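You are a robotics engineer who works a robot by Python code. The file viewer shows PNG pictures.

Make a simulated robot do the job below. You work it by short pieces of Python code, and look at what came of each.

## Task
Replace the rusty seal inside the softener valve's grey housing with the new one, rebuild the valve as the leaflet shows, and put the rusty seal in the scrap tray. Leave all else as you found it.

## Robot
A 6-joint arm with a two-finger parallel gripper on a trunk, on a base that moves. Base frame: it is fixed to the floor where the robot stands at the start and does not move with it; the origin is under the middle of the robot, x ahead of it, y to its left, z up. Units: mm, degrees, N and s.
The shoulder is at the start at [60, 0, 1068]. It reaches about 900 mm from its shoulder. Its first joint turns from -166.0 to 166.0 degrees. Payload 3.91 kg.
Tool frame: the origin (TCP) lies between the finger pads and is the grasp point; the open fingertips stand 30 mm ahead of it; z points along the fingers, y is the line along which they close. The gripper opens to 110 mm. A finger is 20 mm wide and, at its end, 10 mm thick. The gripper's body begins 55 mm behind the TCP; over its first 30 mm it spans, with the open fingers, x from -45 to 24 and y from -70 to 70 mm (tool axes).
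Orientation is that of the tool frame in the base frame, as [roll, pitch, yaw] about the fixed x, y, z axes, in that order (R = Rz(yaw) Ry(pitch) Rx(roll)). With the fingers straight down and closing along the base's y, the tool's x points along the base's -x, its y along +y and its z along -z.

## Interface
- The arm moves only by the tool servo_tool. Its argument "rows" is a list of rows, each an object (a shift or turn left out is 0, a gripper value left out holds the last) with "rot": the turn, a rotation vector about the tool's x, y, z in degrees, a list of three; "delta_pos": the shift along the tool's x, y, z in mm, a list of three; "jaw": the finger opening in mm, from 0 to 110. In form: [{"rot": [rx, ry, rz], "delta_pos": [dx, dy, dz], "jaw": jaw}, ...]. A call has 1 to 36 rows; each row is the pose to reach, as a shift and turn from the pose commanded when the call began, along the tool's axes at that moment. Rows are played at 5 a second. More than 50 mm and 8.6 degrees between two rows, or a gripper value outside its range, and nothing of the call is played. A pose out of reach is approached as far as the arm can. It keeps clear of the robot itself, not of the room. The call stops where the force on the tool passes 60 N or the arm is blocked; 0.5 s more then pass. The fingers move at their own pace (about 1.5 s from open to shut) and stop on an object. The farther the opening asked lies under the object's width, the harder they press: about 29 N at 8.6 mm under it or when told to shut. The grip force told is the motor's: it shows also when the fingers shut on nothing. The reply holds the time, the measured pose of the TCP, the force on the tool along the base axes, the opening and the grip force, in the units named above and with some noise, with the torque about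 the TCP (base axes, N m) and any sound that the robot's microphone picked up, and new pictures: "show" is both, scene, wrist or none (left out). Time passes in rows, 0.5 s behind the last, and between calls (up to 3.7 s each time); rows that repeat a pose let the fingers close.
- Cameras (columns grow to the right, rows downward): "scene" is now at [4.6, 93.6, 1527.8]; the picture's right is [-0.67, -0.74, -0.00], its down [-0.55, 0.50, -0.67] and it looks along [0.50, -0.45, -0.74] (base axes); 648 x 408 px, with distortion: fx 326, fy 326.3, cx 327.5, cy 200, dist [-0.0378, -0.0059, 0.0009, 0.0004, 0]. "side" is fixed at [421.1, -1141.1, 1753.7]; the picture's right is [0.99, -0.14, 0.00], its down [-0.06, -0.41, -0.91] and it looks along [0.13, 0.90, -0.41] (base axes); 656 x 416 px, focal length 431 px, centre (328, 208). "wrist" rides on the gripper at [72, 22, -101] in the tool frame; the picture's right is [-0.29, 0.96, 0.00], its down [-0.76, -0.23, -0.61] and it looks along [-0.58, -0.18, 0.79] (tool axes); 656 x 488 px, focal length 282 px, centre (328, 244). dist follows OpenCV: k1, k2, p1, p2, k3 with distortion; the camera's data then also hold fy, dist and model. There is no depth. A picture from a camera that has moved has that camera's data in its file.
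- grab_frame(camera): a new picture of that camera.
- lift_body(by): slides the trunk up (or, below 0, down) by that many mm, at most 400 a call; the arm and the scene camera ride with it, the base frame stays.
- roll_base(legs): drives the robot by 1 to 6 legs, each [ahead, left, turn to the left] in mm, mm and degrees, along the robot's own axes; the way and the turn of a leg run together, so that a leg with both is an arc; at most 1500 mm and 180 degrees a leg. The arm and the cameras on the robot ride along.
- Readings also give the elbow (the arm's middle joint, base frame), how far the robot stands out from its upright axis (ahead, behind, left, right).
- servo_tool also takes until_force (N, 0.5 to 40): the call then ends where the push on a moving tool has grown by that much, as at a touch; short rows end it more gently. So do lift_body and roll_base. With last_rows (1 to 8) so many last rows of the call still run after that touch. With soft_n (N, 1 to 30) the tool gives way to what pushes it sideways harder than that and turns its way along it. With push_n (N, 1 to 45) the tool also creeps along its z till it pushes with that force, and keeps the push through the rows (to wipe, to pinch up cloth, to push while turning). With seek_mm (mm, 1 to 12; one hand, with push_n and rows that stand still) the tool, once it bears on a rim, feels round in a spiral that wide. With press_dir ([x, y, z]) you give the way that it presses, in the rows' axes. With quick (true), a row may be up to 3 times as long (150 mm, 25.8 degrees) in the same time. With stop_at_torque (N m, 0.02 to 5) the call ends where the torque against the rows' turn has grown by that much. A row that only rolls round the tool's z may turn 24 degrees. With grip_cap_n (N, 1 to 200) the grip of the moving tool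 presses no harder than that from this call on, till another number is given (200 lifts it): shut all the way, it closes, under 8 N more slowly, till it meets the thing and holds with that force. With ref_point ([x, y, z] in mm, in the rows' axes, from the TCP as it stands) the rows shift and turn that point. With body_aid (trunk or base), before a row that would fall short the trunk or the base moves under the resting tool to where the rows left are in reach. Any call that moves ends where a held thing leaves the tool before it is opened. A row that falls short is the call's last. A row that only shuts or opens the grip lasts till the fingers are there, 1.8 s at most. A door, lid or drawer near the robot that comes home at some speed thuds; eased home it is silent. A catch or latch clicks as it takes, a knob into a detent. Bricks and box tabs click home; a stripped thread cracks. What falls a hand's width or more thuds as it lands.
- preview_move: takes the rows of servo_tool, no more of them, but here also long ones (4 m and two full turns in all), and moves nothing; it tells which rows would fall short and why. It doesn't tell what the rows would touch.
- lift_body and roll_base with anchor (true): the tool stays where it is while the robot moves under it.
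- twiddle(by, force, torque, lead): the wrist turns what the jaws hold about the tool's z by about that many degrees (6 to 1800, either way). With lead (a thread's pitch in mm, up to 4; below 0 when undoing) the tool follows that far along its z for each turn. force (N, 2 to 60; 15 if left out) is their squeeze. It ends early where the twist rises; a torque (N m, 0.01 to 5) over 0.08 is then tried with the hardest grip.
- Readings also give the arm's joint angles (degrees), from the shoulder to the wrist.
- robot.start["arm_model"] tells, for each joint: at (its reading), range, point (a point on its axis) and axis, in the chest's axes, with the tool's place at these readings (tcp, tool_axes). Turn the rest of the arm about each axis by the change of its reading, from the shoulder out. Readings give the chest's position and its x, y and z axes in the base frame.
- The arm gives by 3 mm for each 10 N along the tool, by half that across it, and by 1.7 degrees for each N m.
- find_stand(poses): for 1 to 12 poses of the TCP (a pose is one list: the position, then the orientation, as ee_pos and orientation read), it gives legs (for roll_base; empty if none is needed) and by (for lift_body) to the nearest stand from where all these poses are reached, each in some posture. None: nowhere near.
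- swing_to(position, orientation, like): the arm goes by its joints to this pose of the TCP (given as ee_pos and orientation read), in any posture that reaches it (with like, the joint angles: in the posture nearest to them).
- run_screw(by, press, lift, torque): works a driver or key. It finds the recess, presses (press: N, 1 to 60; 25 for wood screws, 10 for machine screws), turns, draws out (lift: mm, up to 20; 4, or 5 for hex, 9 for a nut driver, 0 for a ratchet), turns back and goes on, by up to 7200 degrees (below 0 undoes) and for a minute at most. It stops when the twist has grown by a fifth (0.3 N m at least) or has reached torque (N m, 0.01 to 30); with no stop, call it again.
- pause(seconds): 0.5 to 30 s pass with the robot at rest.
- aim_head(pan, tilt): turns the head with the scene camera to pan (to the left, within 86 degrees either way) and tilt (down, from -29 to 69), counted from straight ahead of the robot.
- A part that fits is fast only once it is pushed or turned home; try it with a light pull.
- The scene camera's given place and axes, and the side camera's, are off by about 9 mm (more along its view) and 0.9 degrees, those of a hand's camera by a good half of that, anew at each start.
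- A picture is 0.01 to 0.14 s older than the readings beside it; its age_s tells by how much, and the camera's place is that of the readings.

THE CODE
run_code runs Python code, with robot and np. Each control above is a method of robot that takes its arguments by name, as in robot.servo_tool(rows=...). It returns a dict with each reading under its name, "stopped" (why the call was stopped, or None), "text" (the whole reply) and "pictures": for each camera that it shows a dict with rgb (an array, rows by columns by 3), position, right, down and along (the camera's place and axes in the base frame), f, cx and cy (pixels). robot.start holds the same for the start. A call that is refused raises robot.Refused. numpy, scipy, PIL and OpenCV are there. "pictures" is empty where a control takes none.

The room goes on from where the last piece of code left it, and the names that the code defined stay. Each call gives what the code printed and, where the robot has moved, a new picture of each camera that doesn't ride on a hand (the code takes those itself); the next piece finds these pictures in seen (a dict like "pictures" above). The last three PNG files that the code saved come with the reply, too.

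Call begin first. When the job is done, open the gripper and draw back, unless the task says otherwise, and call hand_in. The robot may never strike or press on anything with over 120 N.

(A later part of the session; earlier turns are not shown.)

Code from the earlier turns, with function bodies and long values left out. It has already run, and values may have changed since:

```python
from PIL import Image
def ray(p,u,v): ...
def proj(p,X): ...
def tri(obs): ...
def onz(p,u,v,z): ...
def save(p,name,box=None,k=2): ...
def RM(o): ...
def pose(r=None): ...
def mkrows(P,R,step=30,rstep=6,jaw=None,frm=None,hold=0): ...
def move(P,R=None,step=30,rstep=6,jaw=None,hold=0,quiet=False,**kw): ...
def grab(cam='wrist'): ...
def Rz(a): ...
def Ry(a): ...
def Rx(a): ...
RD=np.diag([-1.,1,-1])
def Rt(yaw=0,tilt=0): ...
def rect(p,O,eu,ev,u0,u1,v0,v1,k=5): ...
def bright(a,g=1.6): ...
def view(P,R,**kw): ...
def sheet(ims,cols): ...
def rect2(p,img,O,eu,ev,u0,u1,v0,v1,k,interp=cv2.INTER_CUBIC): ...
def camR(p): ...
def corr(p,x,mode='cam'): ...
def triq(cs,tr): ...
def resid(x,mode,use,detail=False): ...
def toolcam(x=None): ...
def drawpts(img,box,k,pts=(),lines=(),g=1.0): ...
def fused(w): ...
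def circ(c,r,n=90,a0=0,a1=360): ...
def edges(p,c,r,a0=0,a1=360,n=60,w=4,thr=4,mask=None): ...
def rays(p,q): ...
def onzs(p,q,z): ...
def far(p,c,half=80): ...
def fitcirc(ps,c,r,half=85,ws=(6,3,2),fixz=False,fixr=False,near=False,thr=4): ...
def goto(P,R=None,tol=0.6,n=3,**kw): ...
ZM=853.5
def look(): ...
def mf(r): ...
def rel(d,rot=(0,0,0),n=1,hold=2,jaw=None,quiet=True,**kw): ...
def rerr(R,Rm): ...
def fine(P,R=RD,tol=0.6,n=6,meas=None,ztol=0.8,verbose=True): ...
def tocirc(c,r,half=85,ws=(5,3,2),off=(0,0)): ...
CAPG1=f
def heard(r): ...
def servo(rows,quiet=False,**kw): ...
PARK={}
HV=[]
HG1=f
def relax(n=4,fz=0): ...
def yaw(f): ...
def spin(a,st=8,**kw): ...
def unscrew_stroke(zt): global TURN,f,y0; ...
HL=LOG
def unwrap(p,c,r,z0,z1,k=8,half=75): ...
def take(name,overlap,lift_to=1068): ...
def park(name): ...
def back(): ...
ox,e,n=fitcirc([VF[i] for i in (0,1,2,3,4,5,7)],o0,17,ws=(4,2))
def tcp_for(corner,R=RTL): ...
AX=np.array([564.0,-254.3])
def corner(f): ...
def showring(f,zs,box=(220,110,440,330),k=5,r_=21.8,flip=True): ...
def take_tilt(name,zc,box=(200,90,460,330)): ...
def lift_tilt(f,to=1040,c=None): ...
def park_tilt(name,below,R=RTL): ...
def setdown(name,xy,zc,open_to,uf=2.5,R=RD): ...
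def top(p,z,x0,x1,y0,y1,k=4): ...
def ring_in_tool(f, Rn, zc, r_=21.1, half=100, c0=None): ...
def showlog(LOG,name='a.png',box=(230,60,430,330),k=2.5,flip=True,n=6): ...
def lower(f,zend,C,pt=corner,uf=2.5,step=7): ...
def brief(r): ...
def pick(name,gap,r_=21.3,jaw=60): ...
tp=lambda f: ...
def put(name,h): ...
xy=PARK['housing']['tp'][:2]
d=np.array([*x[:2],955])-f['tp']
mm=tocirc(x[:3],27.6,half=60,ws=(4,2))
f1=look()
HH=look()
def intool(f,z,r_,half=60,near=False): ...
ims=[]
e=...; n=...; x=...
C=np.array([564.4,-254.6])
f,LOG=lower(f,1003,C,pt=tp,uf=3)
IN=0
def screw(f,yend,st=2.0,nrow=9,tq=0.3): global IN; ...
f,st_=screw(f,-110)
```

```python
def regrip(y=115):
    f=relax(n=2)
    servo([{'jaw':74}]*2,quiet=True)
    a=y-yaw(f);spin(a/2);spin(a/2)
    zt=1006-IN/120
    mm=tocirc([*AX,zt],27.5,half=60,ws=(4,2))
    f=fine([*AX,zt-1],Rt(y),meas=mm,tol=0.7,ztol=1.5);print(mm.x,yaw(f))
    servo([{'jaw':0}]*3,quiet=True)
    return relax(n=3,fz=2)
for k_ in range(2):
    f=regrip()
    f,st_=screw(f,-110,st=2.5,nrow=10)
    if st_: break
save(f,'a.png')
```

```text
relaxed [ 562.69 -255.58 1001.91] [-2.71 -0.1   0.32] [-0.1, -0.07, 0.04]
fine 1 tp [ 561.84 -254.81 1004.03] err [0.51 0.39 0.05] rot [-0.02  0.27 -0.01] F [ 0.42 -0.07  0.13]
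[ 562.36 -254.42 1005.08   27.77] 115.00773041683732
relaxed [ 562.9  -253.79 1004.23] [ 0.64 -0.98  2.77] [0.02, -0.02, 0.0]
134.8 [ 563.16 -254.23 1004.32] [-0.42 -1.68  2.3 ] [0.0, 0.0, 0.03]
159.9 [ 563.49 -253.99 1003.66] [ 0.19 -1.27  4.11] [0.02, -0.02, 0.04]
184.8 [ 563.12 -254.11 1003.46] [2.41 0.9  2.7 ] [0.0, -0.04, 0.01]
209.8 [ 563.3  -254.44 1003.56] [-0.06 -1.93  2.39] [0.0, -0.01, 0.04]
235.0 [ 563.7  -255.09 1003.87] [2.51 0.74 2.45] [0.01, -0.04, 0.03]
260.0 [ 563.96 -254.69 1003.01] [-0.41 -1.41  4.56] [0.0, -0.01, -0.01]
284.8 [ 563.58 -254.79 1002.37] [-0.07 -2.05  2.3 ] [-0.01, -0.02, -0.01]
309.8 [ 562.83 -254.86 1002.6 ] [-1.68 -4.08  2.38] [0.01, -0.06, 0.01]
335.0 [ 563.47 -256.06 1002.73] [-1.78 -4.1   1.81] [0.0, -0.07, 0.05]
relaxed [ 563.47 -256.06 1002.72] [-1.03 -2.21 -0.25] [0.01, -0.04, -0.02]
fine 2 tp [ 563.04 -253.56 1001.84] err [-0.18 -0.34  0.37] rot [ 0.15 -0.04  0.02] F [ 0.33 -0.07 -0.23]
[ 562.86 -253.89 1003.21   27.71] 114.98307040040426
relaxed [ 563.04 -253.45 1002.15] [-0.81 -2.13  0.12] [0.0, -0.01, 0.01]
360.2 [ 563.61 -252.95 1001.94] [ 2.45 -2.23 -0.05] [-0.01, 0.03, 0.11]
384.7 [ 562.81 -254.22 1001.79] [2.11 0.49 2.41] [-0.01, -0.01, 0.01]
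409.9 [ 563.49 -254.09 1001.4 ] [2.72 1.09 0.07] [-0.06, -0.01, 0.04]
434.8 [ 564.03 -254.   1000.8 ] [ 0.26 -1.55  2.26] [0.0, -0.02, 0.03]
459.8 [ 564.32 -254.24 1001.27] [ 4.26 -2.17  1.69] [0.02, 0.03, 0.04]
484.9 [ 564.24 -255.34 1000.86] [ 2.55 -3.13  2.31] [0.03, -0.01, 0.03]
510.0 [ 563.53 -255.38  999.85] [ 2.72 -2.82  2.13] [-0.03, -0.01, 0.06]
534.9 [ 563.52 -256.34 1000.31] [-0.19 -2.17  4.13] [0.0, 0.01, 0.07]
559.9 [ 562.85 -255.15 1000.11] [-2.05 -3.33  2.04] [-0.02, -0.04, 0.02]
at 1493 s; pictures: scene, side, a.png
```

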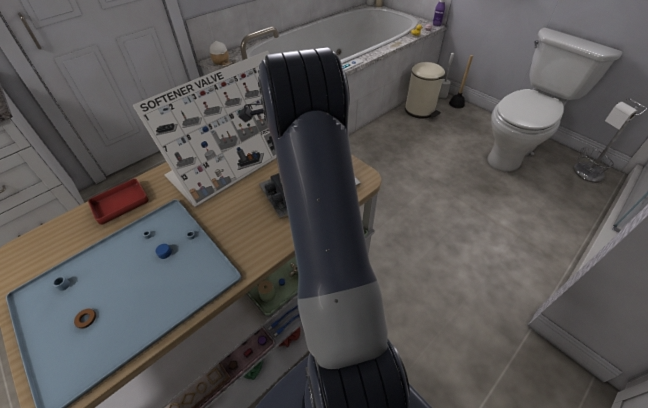

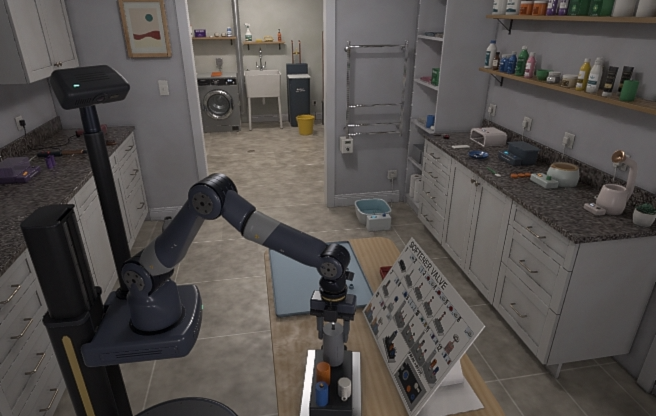

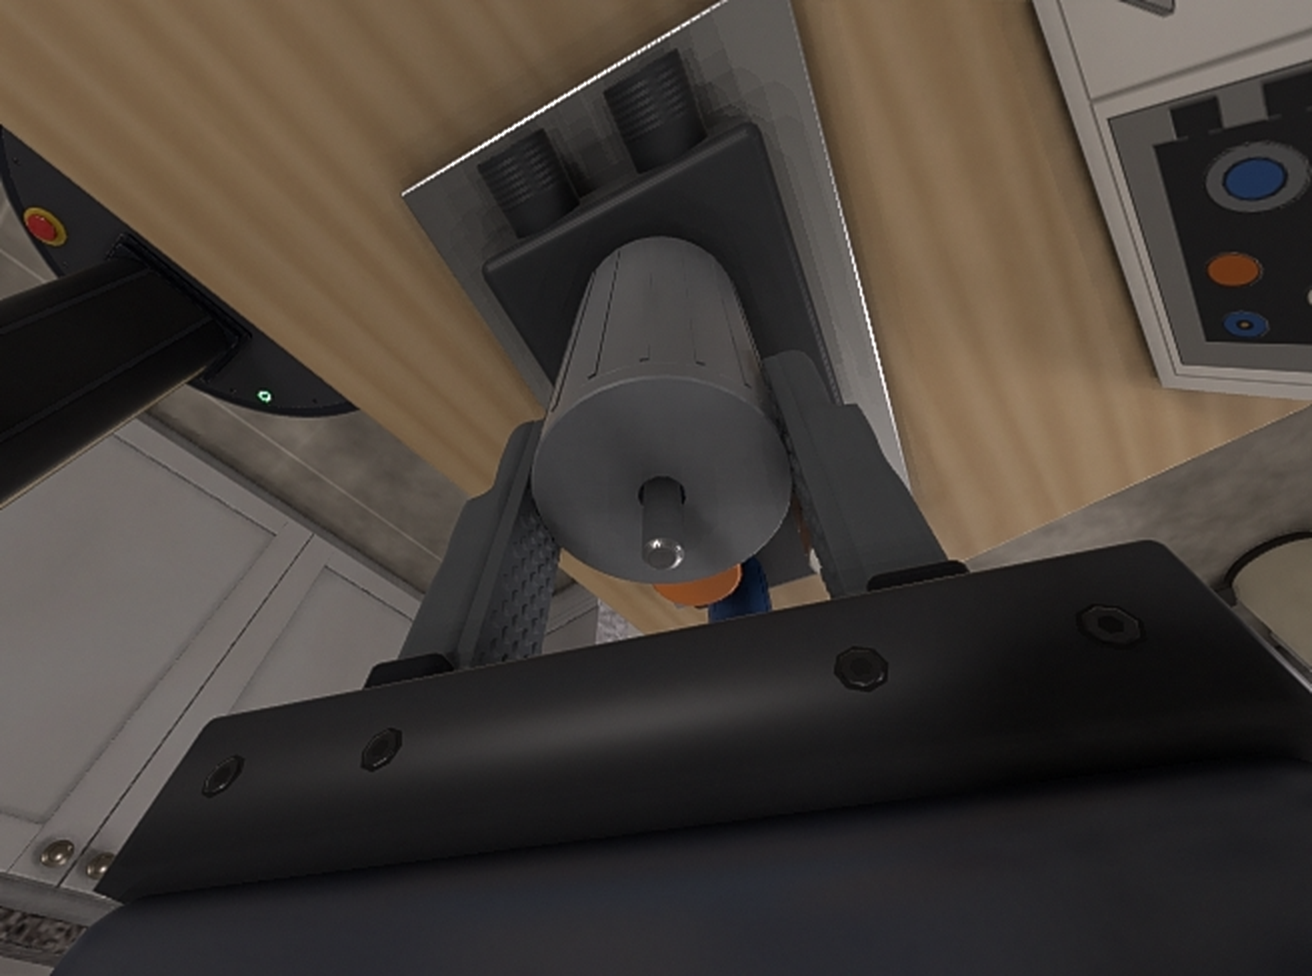

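```python
for k_ in range(2):
    f=regrip()
    f,st_=screw(f,-110,st=2.0,nrow=12)
    if st_: break
save(f,'a.png')
```

```text
relaxed [ 562.89 -255.18 1000.11] [-2.14 -0.99  0.05] [-0.03, -0.08, 0.03]
fine 1 tp [ 563.12 -254.01  999.91] err [-0.12 -0.57  0.42] rot [-0.12  0.09 -0.24] F [-0.39  0.01 -0.1 ]
[ 563.   -254.58 1001.33   27.61] 115.23802044811941
relaxed [ 563.16 -253.98 1000.2 ] [-0.56  3.05  1.81] [0.04, -0.03, -0.02]
584.0 [ 563.13 -254.14 1000.22] [-0.18 -0.82  3.46] [0.01, -0.01, 0.0]
608.1 [ 563.34 -253.12  999.56] [1.46 1.   5.45] [0.03, 0.0, 0.05]
632.2 [ 564.23 -254.27 1001.08] [ 4.12 -0.35  1.83] [0.03, -0.04, 0.06]
655.9 [ 565.08 -253.4  1000.61] [ 0.29 -1.08  4.  ] [-0.01, -0.02, 0.07]
679.8 [ 564.95 -254.74 1000.48] [ 2.3  -0.26  4.49] [0.02, -0.01, 0.05]
704.2 [ 564.32 -254.62  999.78] [ 0.17 -1.87  4.54] [0.03, -0.03, 0.03]
727.8 [ 563.42 -254.65  999.63] [ 1.91 -3.74  0.22] [-0.04, -0.03, 0.05]
751.9 [ 563.55 -255.08  999.49] [-0.95 -3.47  2.28] [-0.15, 0.17, 0.04]
776.0 [ 563.28 -255.78  998.57] [-2.69  0.12  0.1 ] [-0.01, -0.06, 0.04]
784.8 [ 562.68 -255.63  998.51] [-0.51 -1.78  2.13] [0.02, -0.03, 0.0]
relaxed [ 562.77 -255.67  998.51] [-2.85 -0.59 -0.15] [0.01, -0.03, -0.03]
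fine 1 tp [ 563.08 -253.82  998.65] err [-0.37 -0.02 -0.19] rot [-0.01  0.01  0.17] F [ 0.15 -0.19 -0.24]
[ 562.71 -253.85  999.46   27.66] 114.83038230501275
relaxed [ 563.25 -253.99  999.  ] [0.7  1.48 2.5 ] [0.11, 0.13, 0.02]
808.6 [ 562.78 -253.6   998.74] [-1.77  0.07  2.25] [0.17, 0.18, 0.04]
832.8 [ 563.53 -253.7   998.99] [-1.87 -0.23  1.97] [0.21, 0.23, 0.04]
856.7 [ 563.04 -253.51  998.77] [1.88 0.49 1.64] [0.22, 0.19, 0.05]
880.7 [ 563.25 -254.31  997.93] [-1.56 -0.49  2.12] [0.17, 0.19, -0.01]
904.8 [ 563.82 -254.69  998.54] [ 0.07 -2.23  2.25] [0.01, -0.02, 0.02]
929.1 [ 564.21 -255.    998.35] [ 2.01 -2.98  3.94] [0.03, 0.0, 0.1]
952.7 [ 563.85 -254.63  997.8 ] [ 0.16 -2.02  4.3 ] [0.05, -0.03, -0.01]
976.7 [ 563.48 -255.33  997.27] [-0.73 -1.27 -0.03] [0.01, -0.04, 0.07]
1000.9 [ 562.67 -255.57  997.65] [-0.67 -2.47  3.97] [-0.01, 0.01, 0.06]
1009.5 [ 562.73 -255.29  997.1 ] [-2.84 -0.64  2.21] [-0.04, -0.07, 0.02]
at 1587 s; pictures: scene, side, a.png
```

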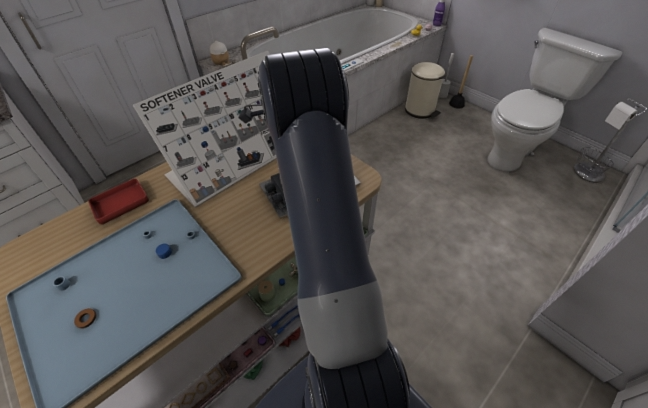

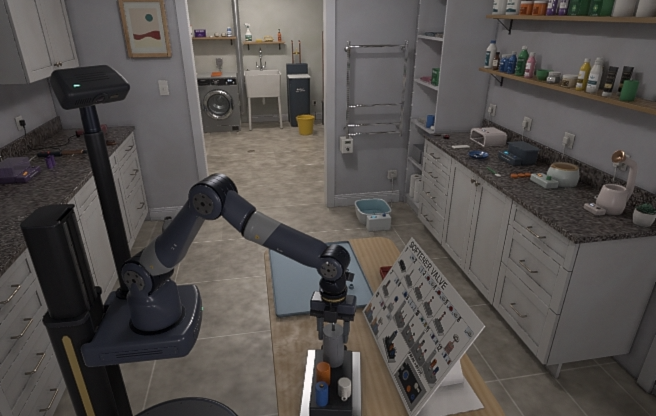

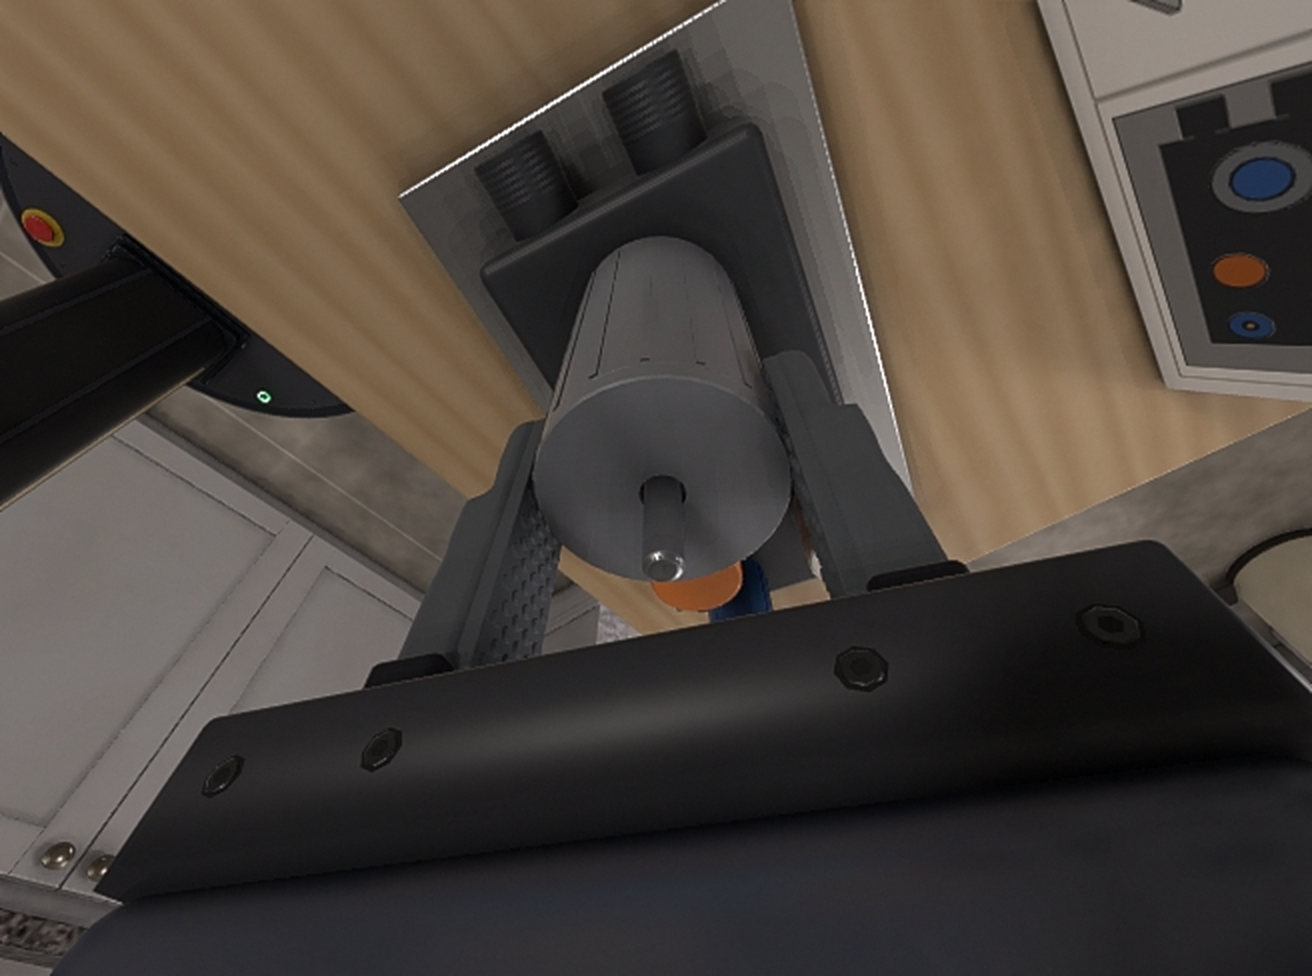

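```python
f=regrip(y=70);G0=f
f,st_=screw(f,-60,st=1.0,nrow=8,tq=0.3)
print(st_,yaw(f))
Image.fromarray(sheet([drawpts(q['rgb'],(100,0,560,320),1.6,g=1.3) for q in (G0,f)],2)).save('a.png')
```

```text
relaxed [ 562.74 -255.2   997.11] [-0.4  -1.6  -0.29] [-0.04, 0.0, 0.03]
fine 1 tp [ 563.8  -254.86  997.49] err [-0.53  0.44 -0.9 ] rot [0.12 0.2  0.04] F [ 0.35  0.03 -0.16]
[ 563.26 -254.42  997.59   27.3 ] 69.95935698862215
relaxed [ 563.25 -254.27  996.56] [ 0.04 -1.77  2.07] [-0.01, -0.05, 0.0]
1017.2 [ 563.9  -254.07  996.67] [2.6  0.65 2.14] [0.01, -0.05, 0.03]
1025.4 [ 563.72 -253.74  996.87] [ 0.23 -1.53  2.21] [-0.05, -0.02, 0.01]
1033.3 [ 564.02 -253.13  996.81] [2.47 0.6  2.28] [0.02, 0.0, 0.06]
1041.3 [ 564.57 -253.87  996.66] [-1.9   0.26  4.9 ] [-0.01, -0.06, 0.04]
1049.5 [ 564.56 -252.95  997.01] [2.31 0.58 2.46] [0.01, 0.0, 0.05]
1057.1 [ 564.87 -253.14  997.44] [-0.32 -2.13  2.08] [0.03, -0.03, 0.13]
1065.0 [ 564.85 -253.82  997.27] [ 3.89 -1.17  2.06] [0.01, -0.01, 0.26]
1072.7 [ 564.45 -254.12  996.5 ] [ 2.87 -2.62  2.38] [0.06, -0.03, 0.35]
True 6.746109403529167
at 1621 s; pictures: scene, side, a.png
```

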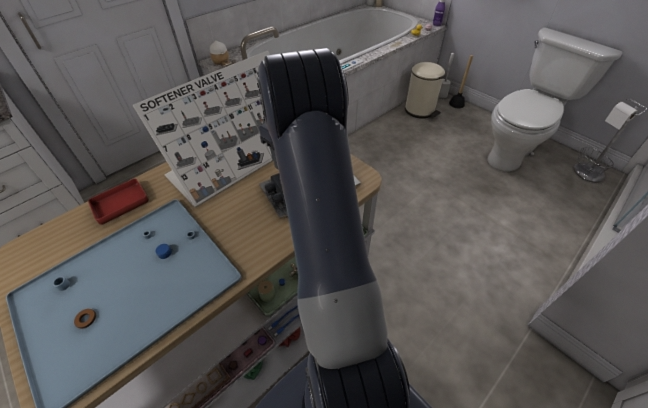

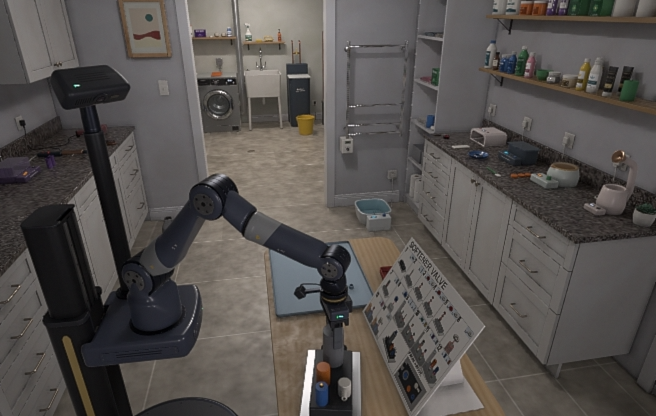

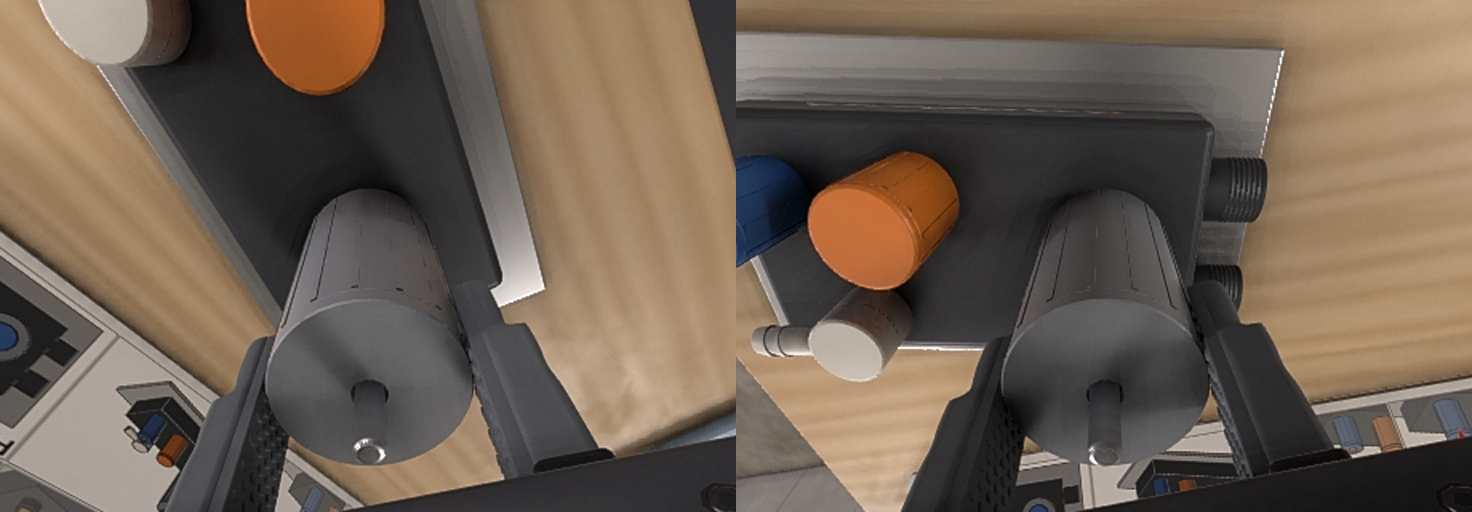

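```python
LOG=[f]
def brasspos(f):
    x,e,n=fitcirc([f],ox[:3]+np.array([0.8,0.4,0]),ox[3],fixz=True,fixr=True,ws=(5,3,2));return x[:2]
print(brasspos(f))
for k_ in range(8):
    y1=yaw(f)
    r=servo([{'rot':[0,0,0.5*i]} for i in range(1,5)],stop_at_torque=0.25,quiet=True)
    f=look();IN+=y1-yaw(f);LOG.append(f);T=np.mean([f['r']['wrist_torque'][2],r['wrist_torque'][2]])
    print(round(IN,1),f['tp'],f['F'],T,brasspos(f))
    if T>0.62 or r['stopped'] or heard(r): break
showlog(LOG,box=(250,100,410,300),flip=False,k=3)
```

```text
[ 526.57 -325.99]
1074.8 [ 563.97 -254.31  996.89] [ 2.22 -3.24  2.39] 0.345 [ 526.31 -326.5 ]
1076.7 [ 563.77 -254.69  996.7 ] [ 4.28 -1.22  2.41] 0.35 [ 526.02 -326.71]
1079.0 [ 563.71 -254.14  996.62] [ 2.78 -2.75  2.32] 0.35 [ 525.89 -326.14]
t 1627.2 pos [563.6, -254.3, 996.8] ori [-179.8, -0.1, -179.9] F [-0.4, -2.1, 0.0] T [-0.03, -0.05, 0.06] open 53.8 stop stopped in row 4: the torque grew by the amount asked; the commanded pose is now the measu [] []
1079.4 [ 563.92 -254.05  996.76] [-0.01 -1.81  0.07] 0.065 [ 526.14 -326.07]
at 1628 s; pictures: scene, side, a.png
```

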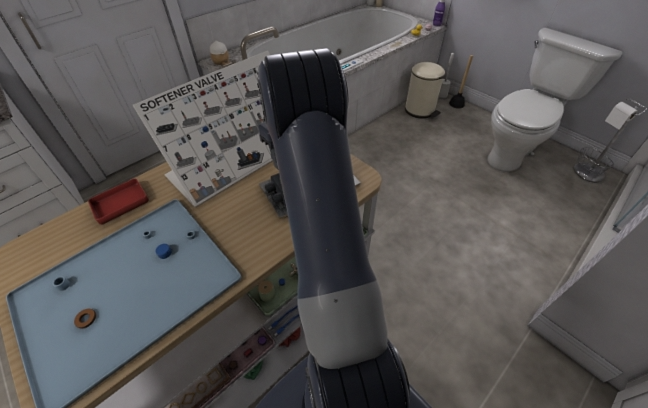

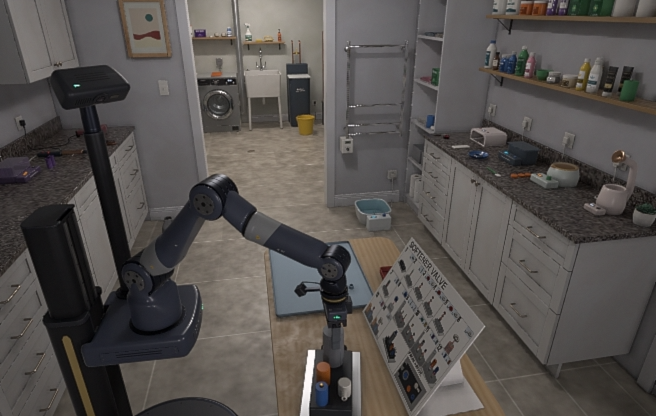

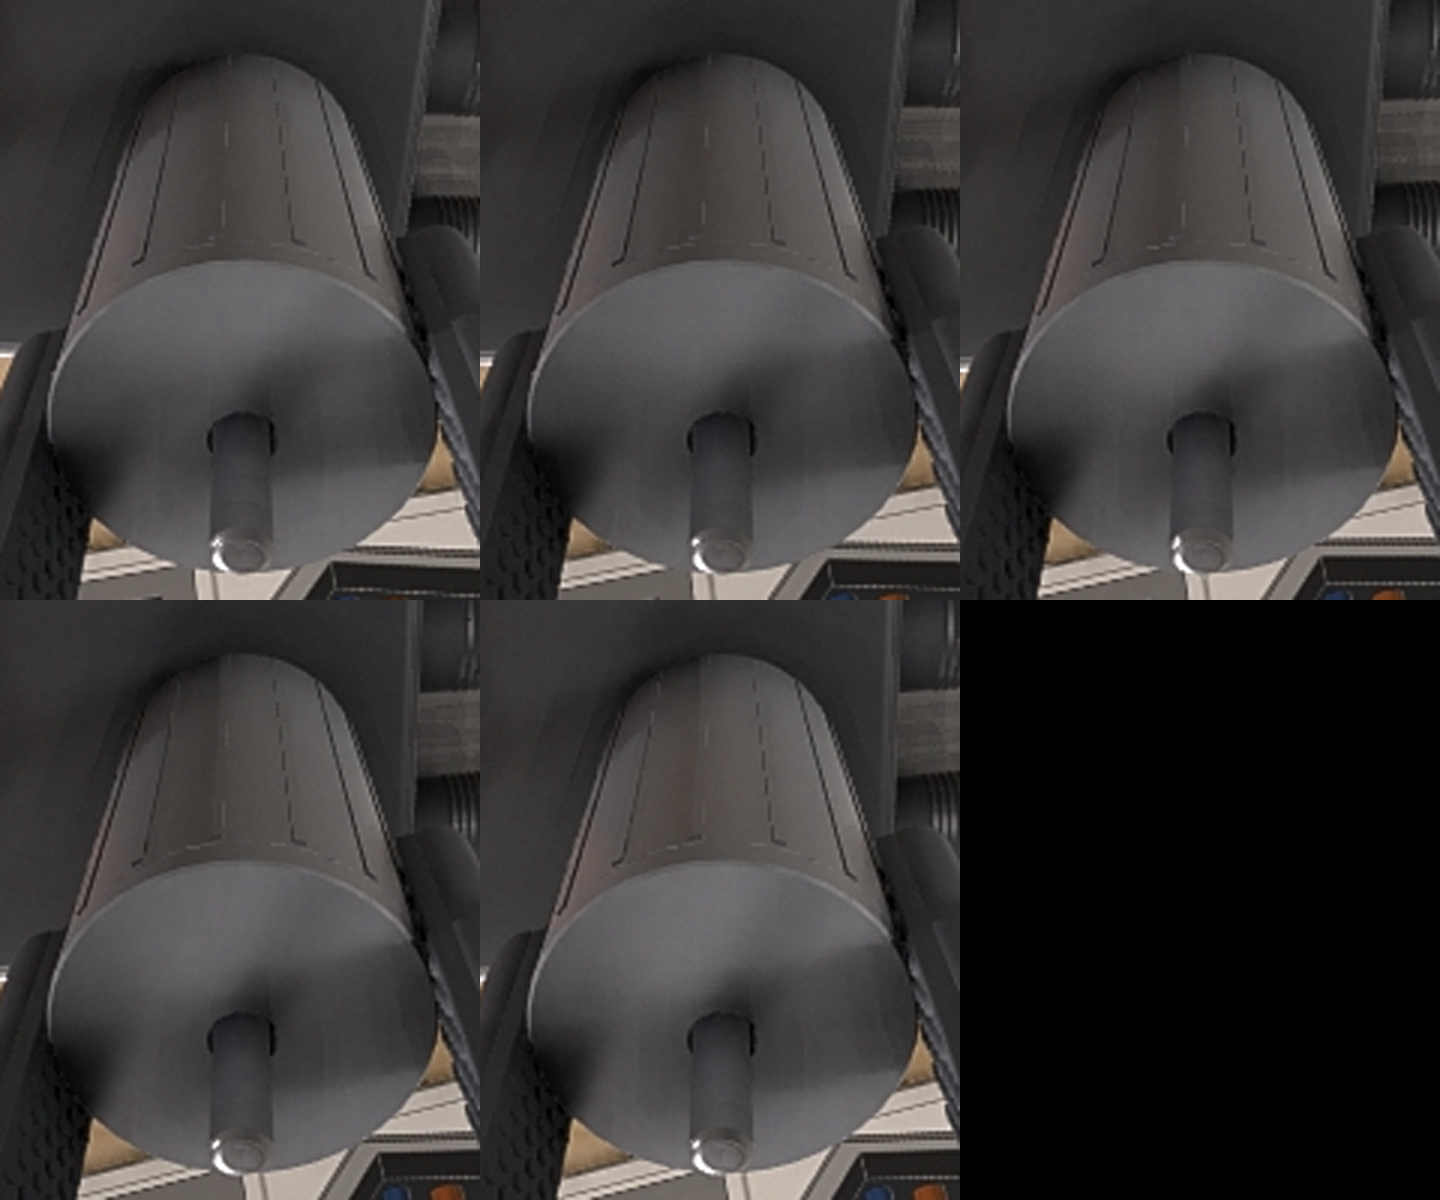

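```python
y1=yaw(f)
r=servo([{'rot':[0,0,0.4*i]} for i in range(1,11)],stop_at_torque=0.55,quiet=True)
f=look();print('turned',y1-yaw(f),f['r']['wrist_torque'],brasspos(f));HT=f
servo([{'jaw':76}]*2,quiet=True)
HO=look()
rel([0,0,45],n=9,hold=2,until_force=4)
f=look();ROD=f
x,e,n=fitcirc([f],[*AX,997],27.5,half=75,fixz=True,ws=(4,2));print('housing',x)
rel([0,0,40],n=4,hold=1)
Image.fromarray(sheet([drawpts(q['rgb'],(210,90,450,320),3,g=1.3) for q in (HG1,HT,HV[-1],ROD)],2)).save('a.png')
move([560,-100,1080],RD,quiet=True,hold=1,jaw=54)
xy=PARK['cap']['tp'][:2];zt=ZM+20.2
move([*xy,990],RD,quiet=True,hold=2)
move([*xy,920],RD,quiet=True,hold=3,step=15)
f=look();x,e,n=fitcirc([f],[*xy,zt],16.3,half=90,fixz=True,ws=(6,3,2));print('found',x,e,n)
assert np.linalg.norm(x[:2]-xy)<4
d=np.array([*x[:2],889])-f['tp'];r=rel(d,n=8,hold=2,until_force=3)
mm=tocirc(x[:3],16.3,half=75,ws=(4,2))
f0=fine([*x[:2],886.4],meas=mm,tol=0.6,ztol=0.7,n=8)
servo([{'jaw':0}]*3,quiet=True)
f1=look();print('grip',f1['tp'],f1['F'],f1['r']['opening'])
rel([0,0,40],n=6,hold=1);CH=look()
ims=[]
for g in (CAPG1,CH):
    q,(x,e,n)=intool(g,-12.6,16.3,half=50);print(x,e,n)
    ims.append(drawpts(g['rgb'],(270,160,390,280),6,lines=[proj(q,circ([0,0,-12.6],16.3))],g=1.6))
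Image.fromarray(sheet(ims,2)).save('b.png')
```

```text
t 1629.1 pos [563.6, -254.3, 996.8] ori [-179.8, -0.1, -179.9] F [0.5, -1.0, -0.2] T [0.0, -0.07, 0.05] open 53.8 stop stopped in row 4: the torque grew by the amount asked; the commanded pose is now the measu [] []
turned 0.0035510118744174063 [-0.03, -0.06, 0.08] [ 526.12 -326.06]
housing [ 564.55 -253.83  997.     27.61]
found [606.62 111.14 873.7   16.46] 0.012030060039881718 60
fine 6 tp [607.03 111.14 886.26] err [-0.4   0.23  0.14] rot [-0.3  -0.11  0.24] F [-0.27  0.31  0.03]
grip [607.09 110.31 886.63] [ 0.22 -0.14  0.33] 31.7
[  0.47   0.85 -12.6   16.3 ] 0.13597785953247765 58
[ -0.58   0.68 -12.6   16.3 ] 0.01751084867967201 60
at 1657 s; pictures: scene, side, a.png, b.png
```

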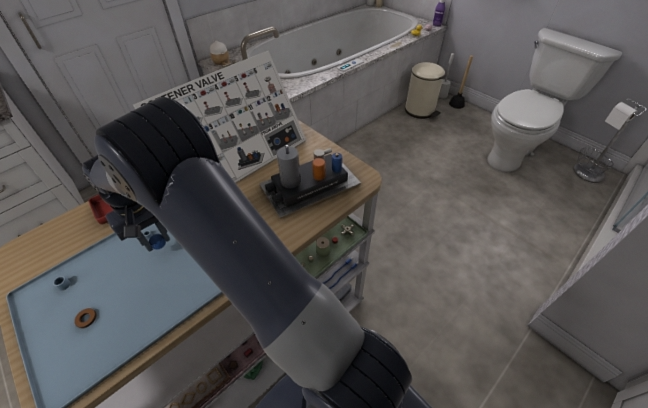

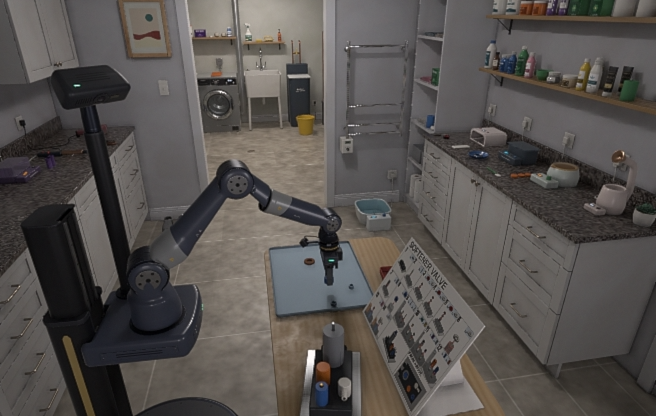

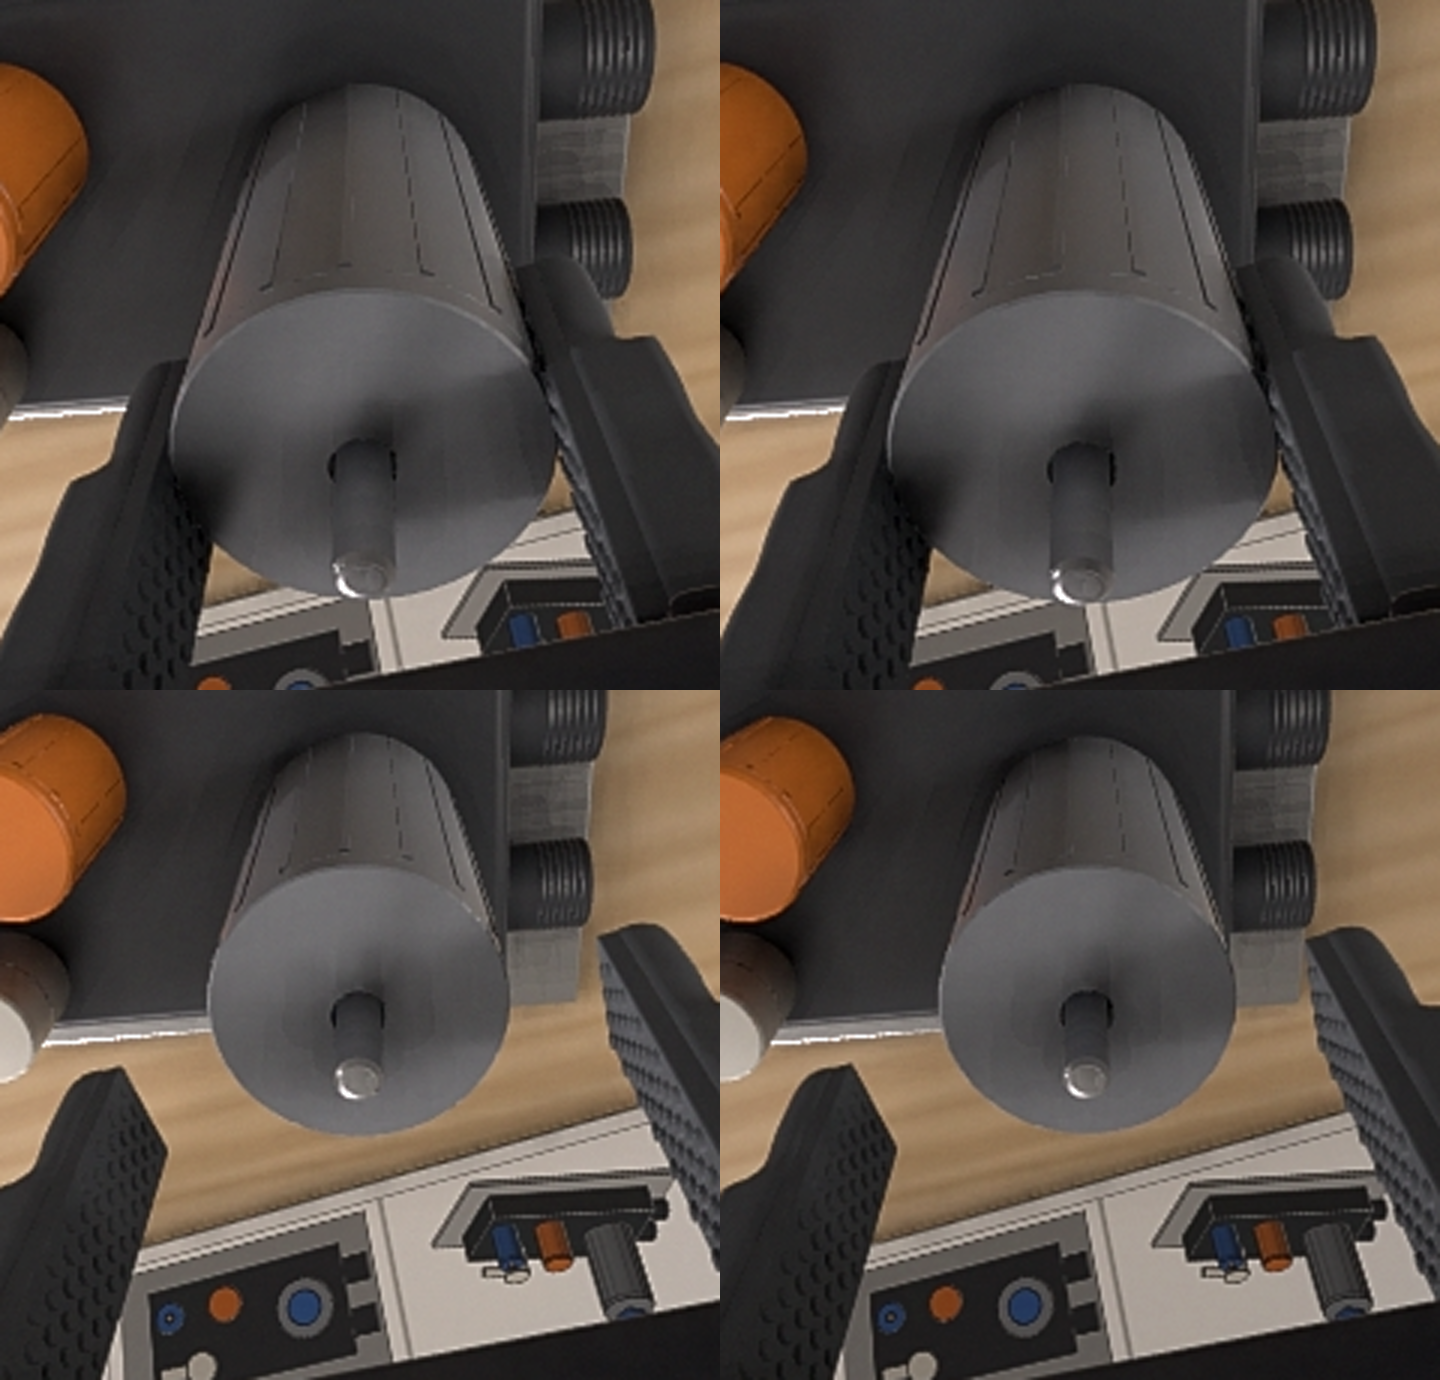

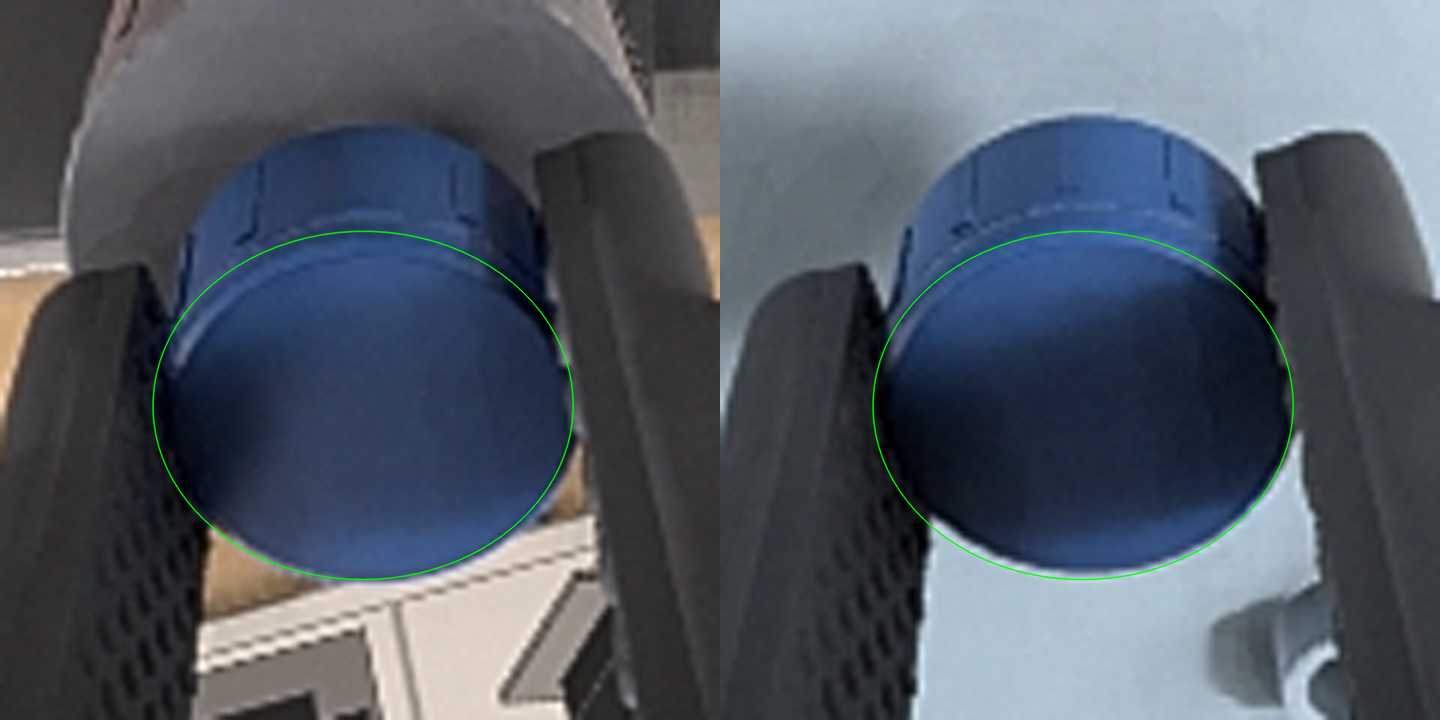

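```python
move([580,60,1020],RD,quiet=True)
move([560,-130,1085],RD,quiet=True,hold=1)
move([564.6,-254.4,1080],RD,quiet=True,hold=3,step=20)
def hnear(f):
    x,e,n=fitcirc([f],[*AX,997],27.6,half=75,fixz=True,fixr=True,near=True,ws=(4,2),thr=2);return x[:2]
ref=hnear(CAPG1)-CAPG1['tp'][:2];print('ref',ref,hnear(ROD))
want=ref+np.array([-1.0,-0.15])
f=fine([564.6,-254.4,1059],tol=0.6,ztol=1.5,n=8,meas=lambda f:0.5*(hnear(f)-f['tp'][:2]-want)+0.5*(np.array([564.7,-254.3])-f['tp'][:2]))
print(hnear(f),hnear(f)-f['tp'][:2]);LOG=[f]
for k_ in range(4):
    r=rel([0,0,-5],n=7,hold=0,until_force=2.5)
    f=look();LOG.append(f);print(f['tp'],f['F'],hnear(f)-f['tp'][:2])
    if r['stopped'] or f['F'][2]>2.5: break
showlog(LOG,box=(250,100,410,300),flip=False,k=3)
```

```text
ref [ 0.98 -0.27] [ 564.62 -253.62]
fine 6 tp [ 563.95 -254.35 1058.36] err [0.14 0.41 0.64] rot [0.01 0.18 0.14] F [ 0.01  0.41 -0.15]
[ 563.45 -254.  ] [-0.5   0.35]
[ 564.1  -252.87 1055.1 ] [ 0.28 -0.31 -0.18] [-0.56 -0.81]
[ 564.4  -254.42 1049.22] [-0.77  0.12 -0.2 ] [-0.38 -0.26]
[ 564.14 -253.93 1045.83] [-0.32 -0.17  0.11] [-0.44 -0.57]
[ 564.56 -253.41 1039.26] [-1.92 -0.89  0.54] [-0.71 -0.66]
at 1680 s; pictures: scene, side, a.png
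```

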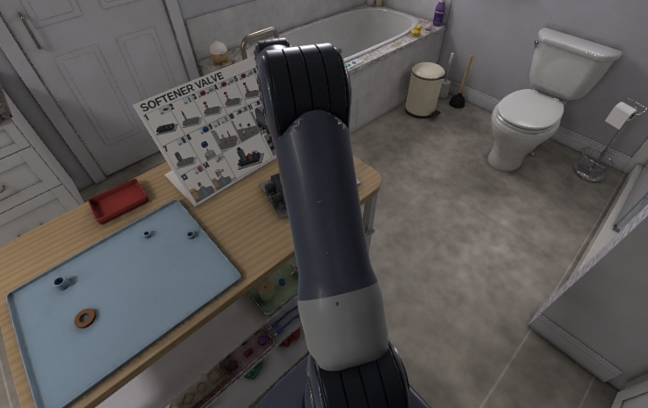

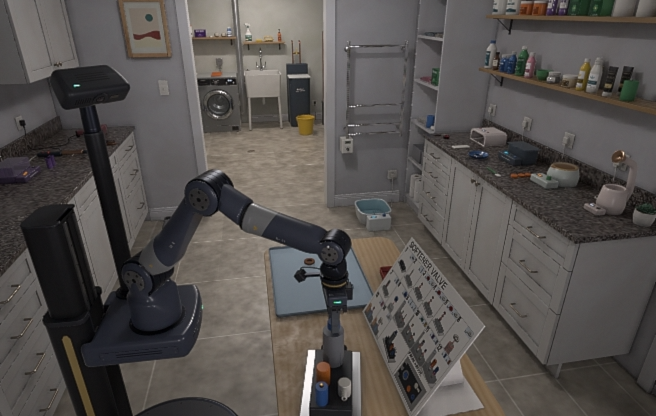

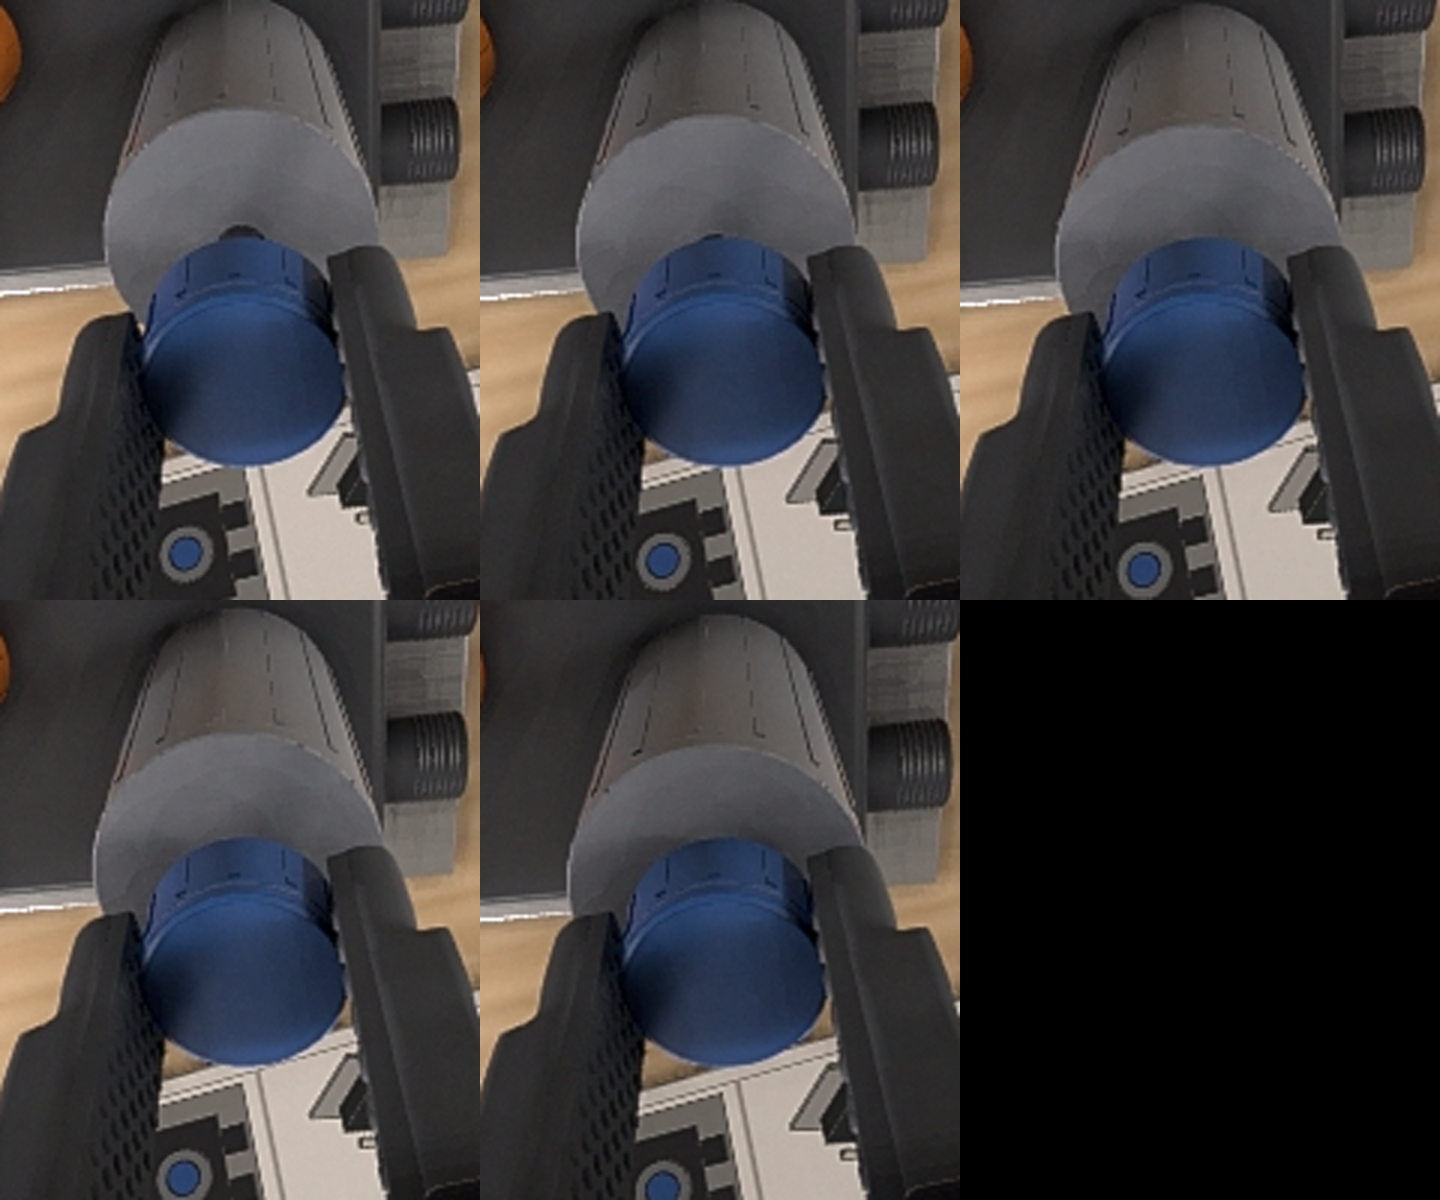

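```python
for k_ in range(8):
    e=np.clip(f['F'][:2]*0.1,-0.3,0.3)
    r=rel([*e,-1],n=2,hold=1)
    f=look();print(f['tp'],f['F'],heard(r),heard(f['r']))
    if f['F'][2]>14: break
CP=f
Image.fromarray(sheet([drawpts(q['rgb'],(250,120,410,300),5,g=1.5) for q in (CAPG1,CP)],2)).save('a.png')
```

```text
[ 564.42 -253.12 1039.17] [-1.56 -1.11  0.69] [] []
[ 563.94 -253.46 1039.26] [-0.19  0.26  1.73] [] []
[ 564.37 -253.08 1039.18] [-0.21 -0.05  4.  ] [] []
[ 564.37 -253.13 1039.13] [ 0.07 -0.21  3.98] [] []
[ 564.23 -252.75 1038.9 ] [-0.57 -0.68  7.64] [] []
1687.0 ['heard: snap'] []
[ 563.43 -253.25 1038.38] [-1.15 -1.05  9.72] ['heard: snap'] []
[ 563.08 -254.27 1037.86] [-0.11 -0.06 11.62] [] []
[ 563.46 -253.9  1038.18] [-1.25  0.01 13.53] [] []
at 1690 s; pictures: scene, side, a.png
```

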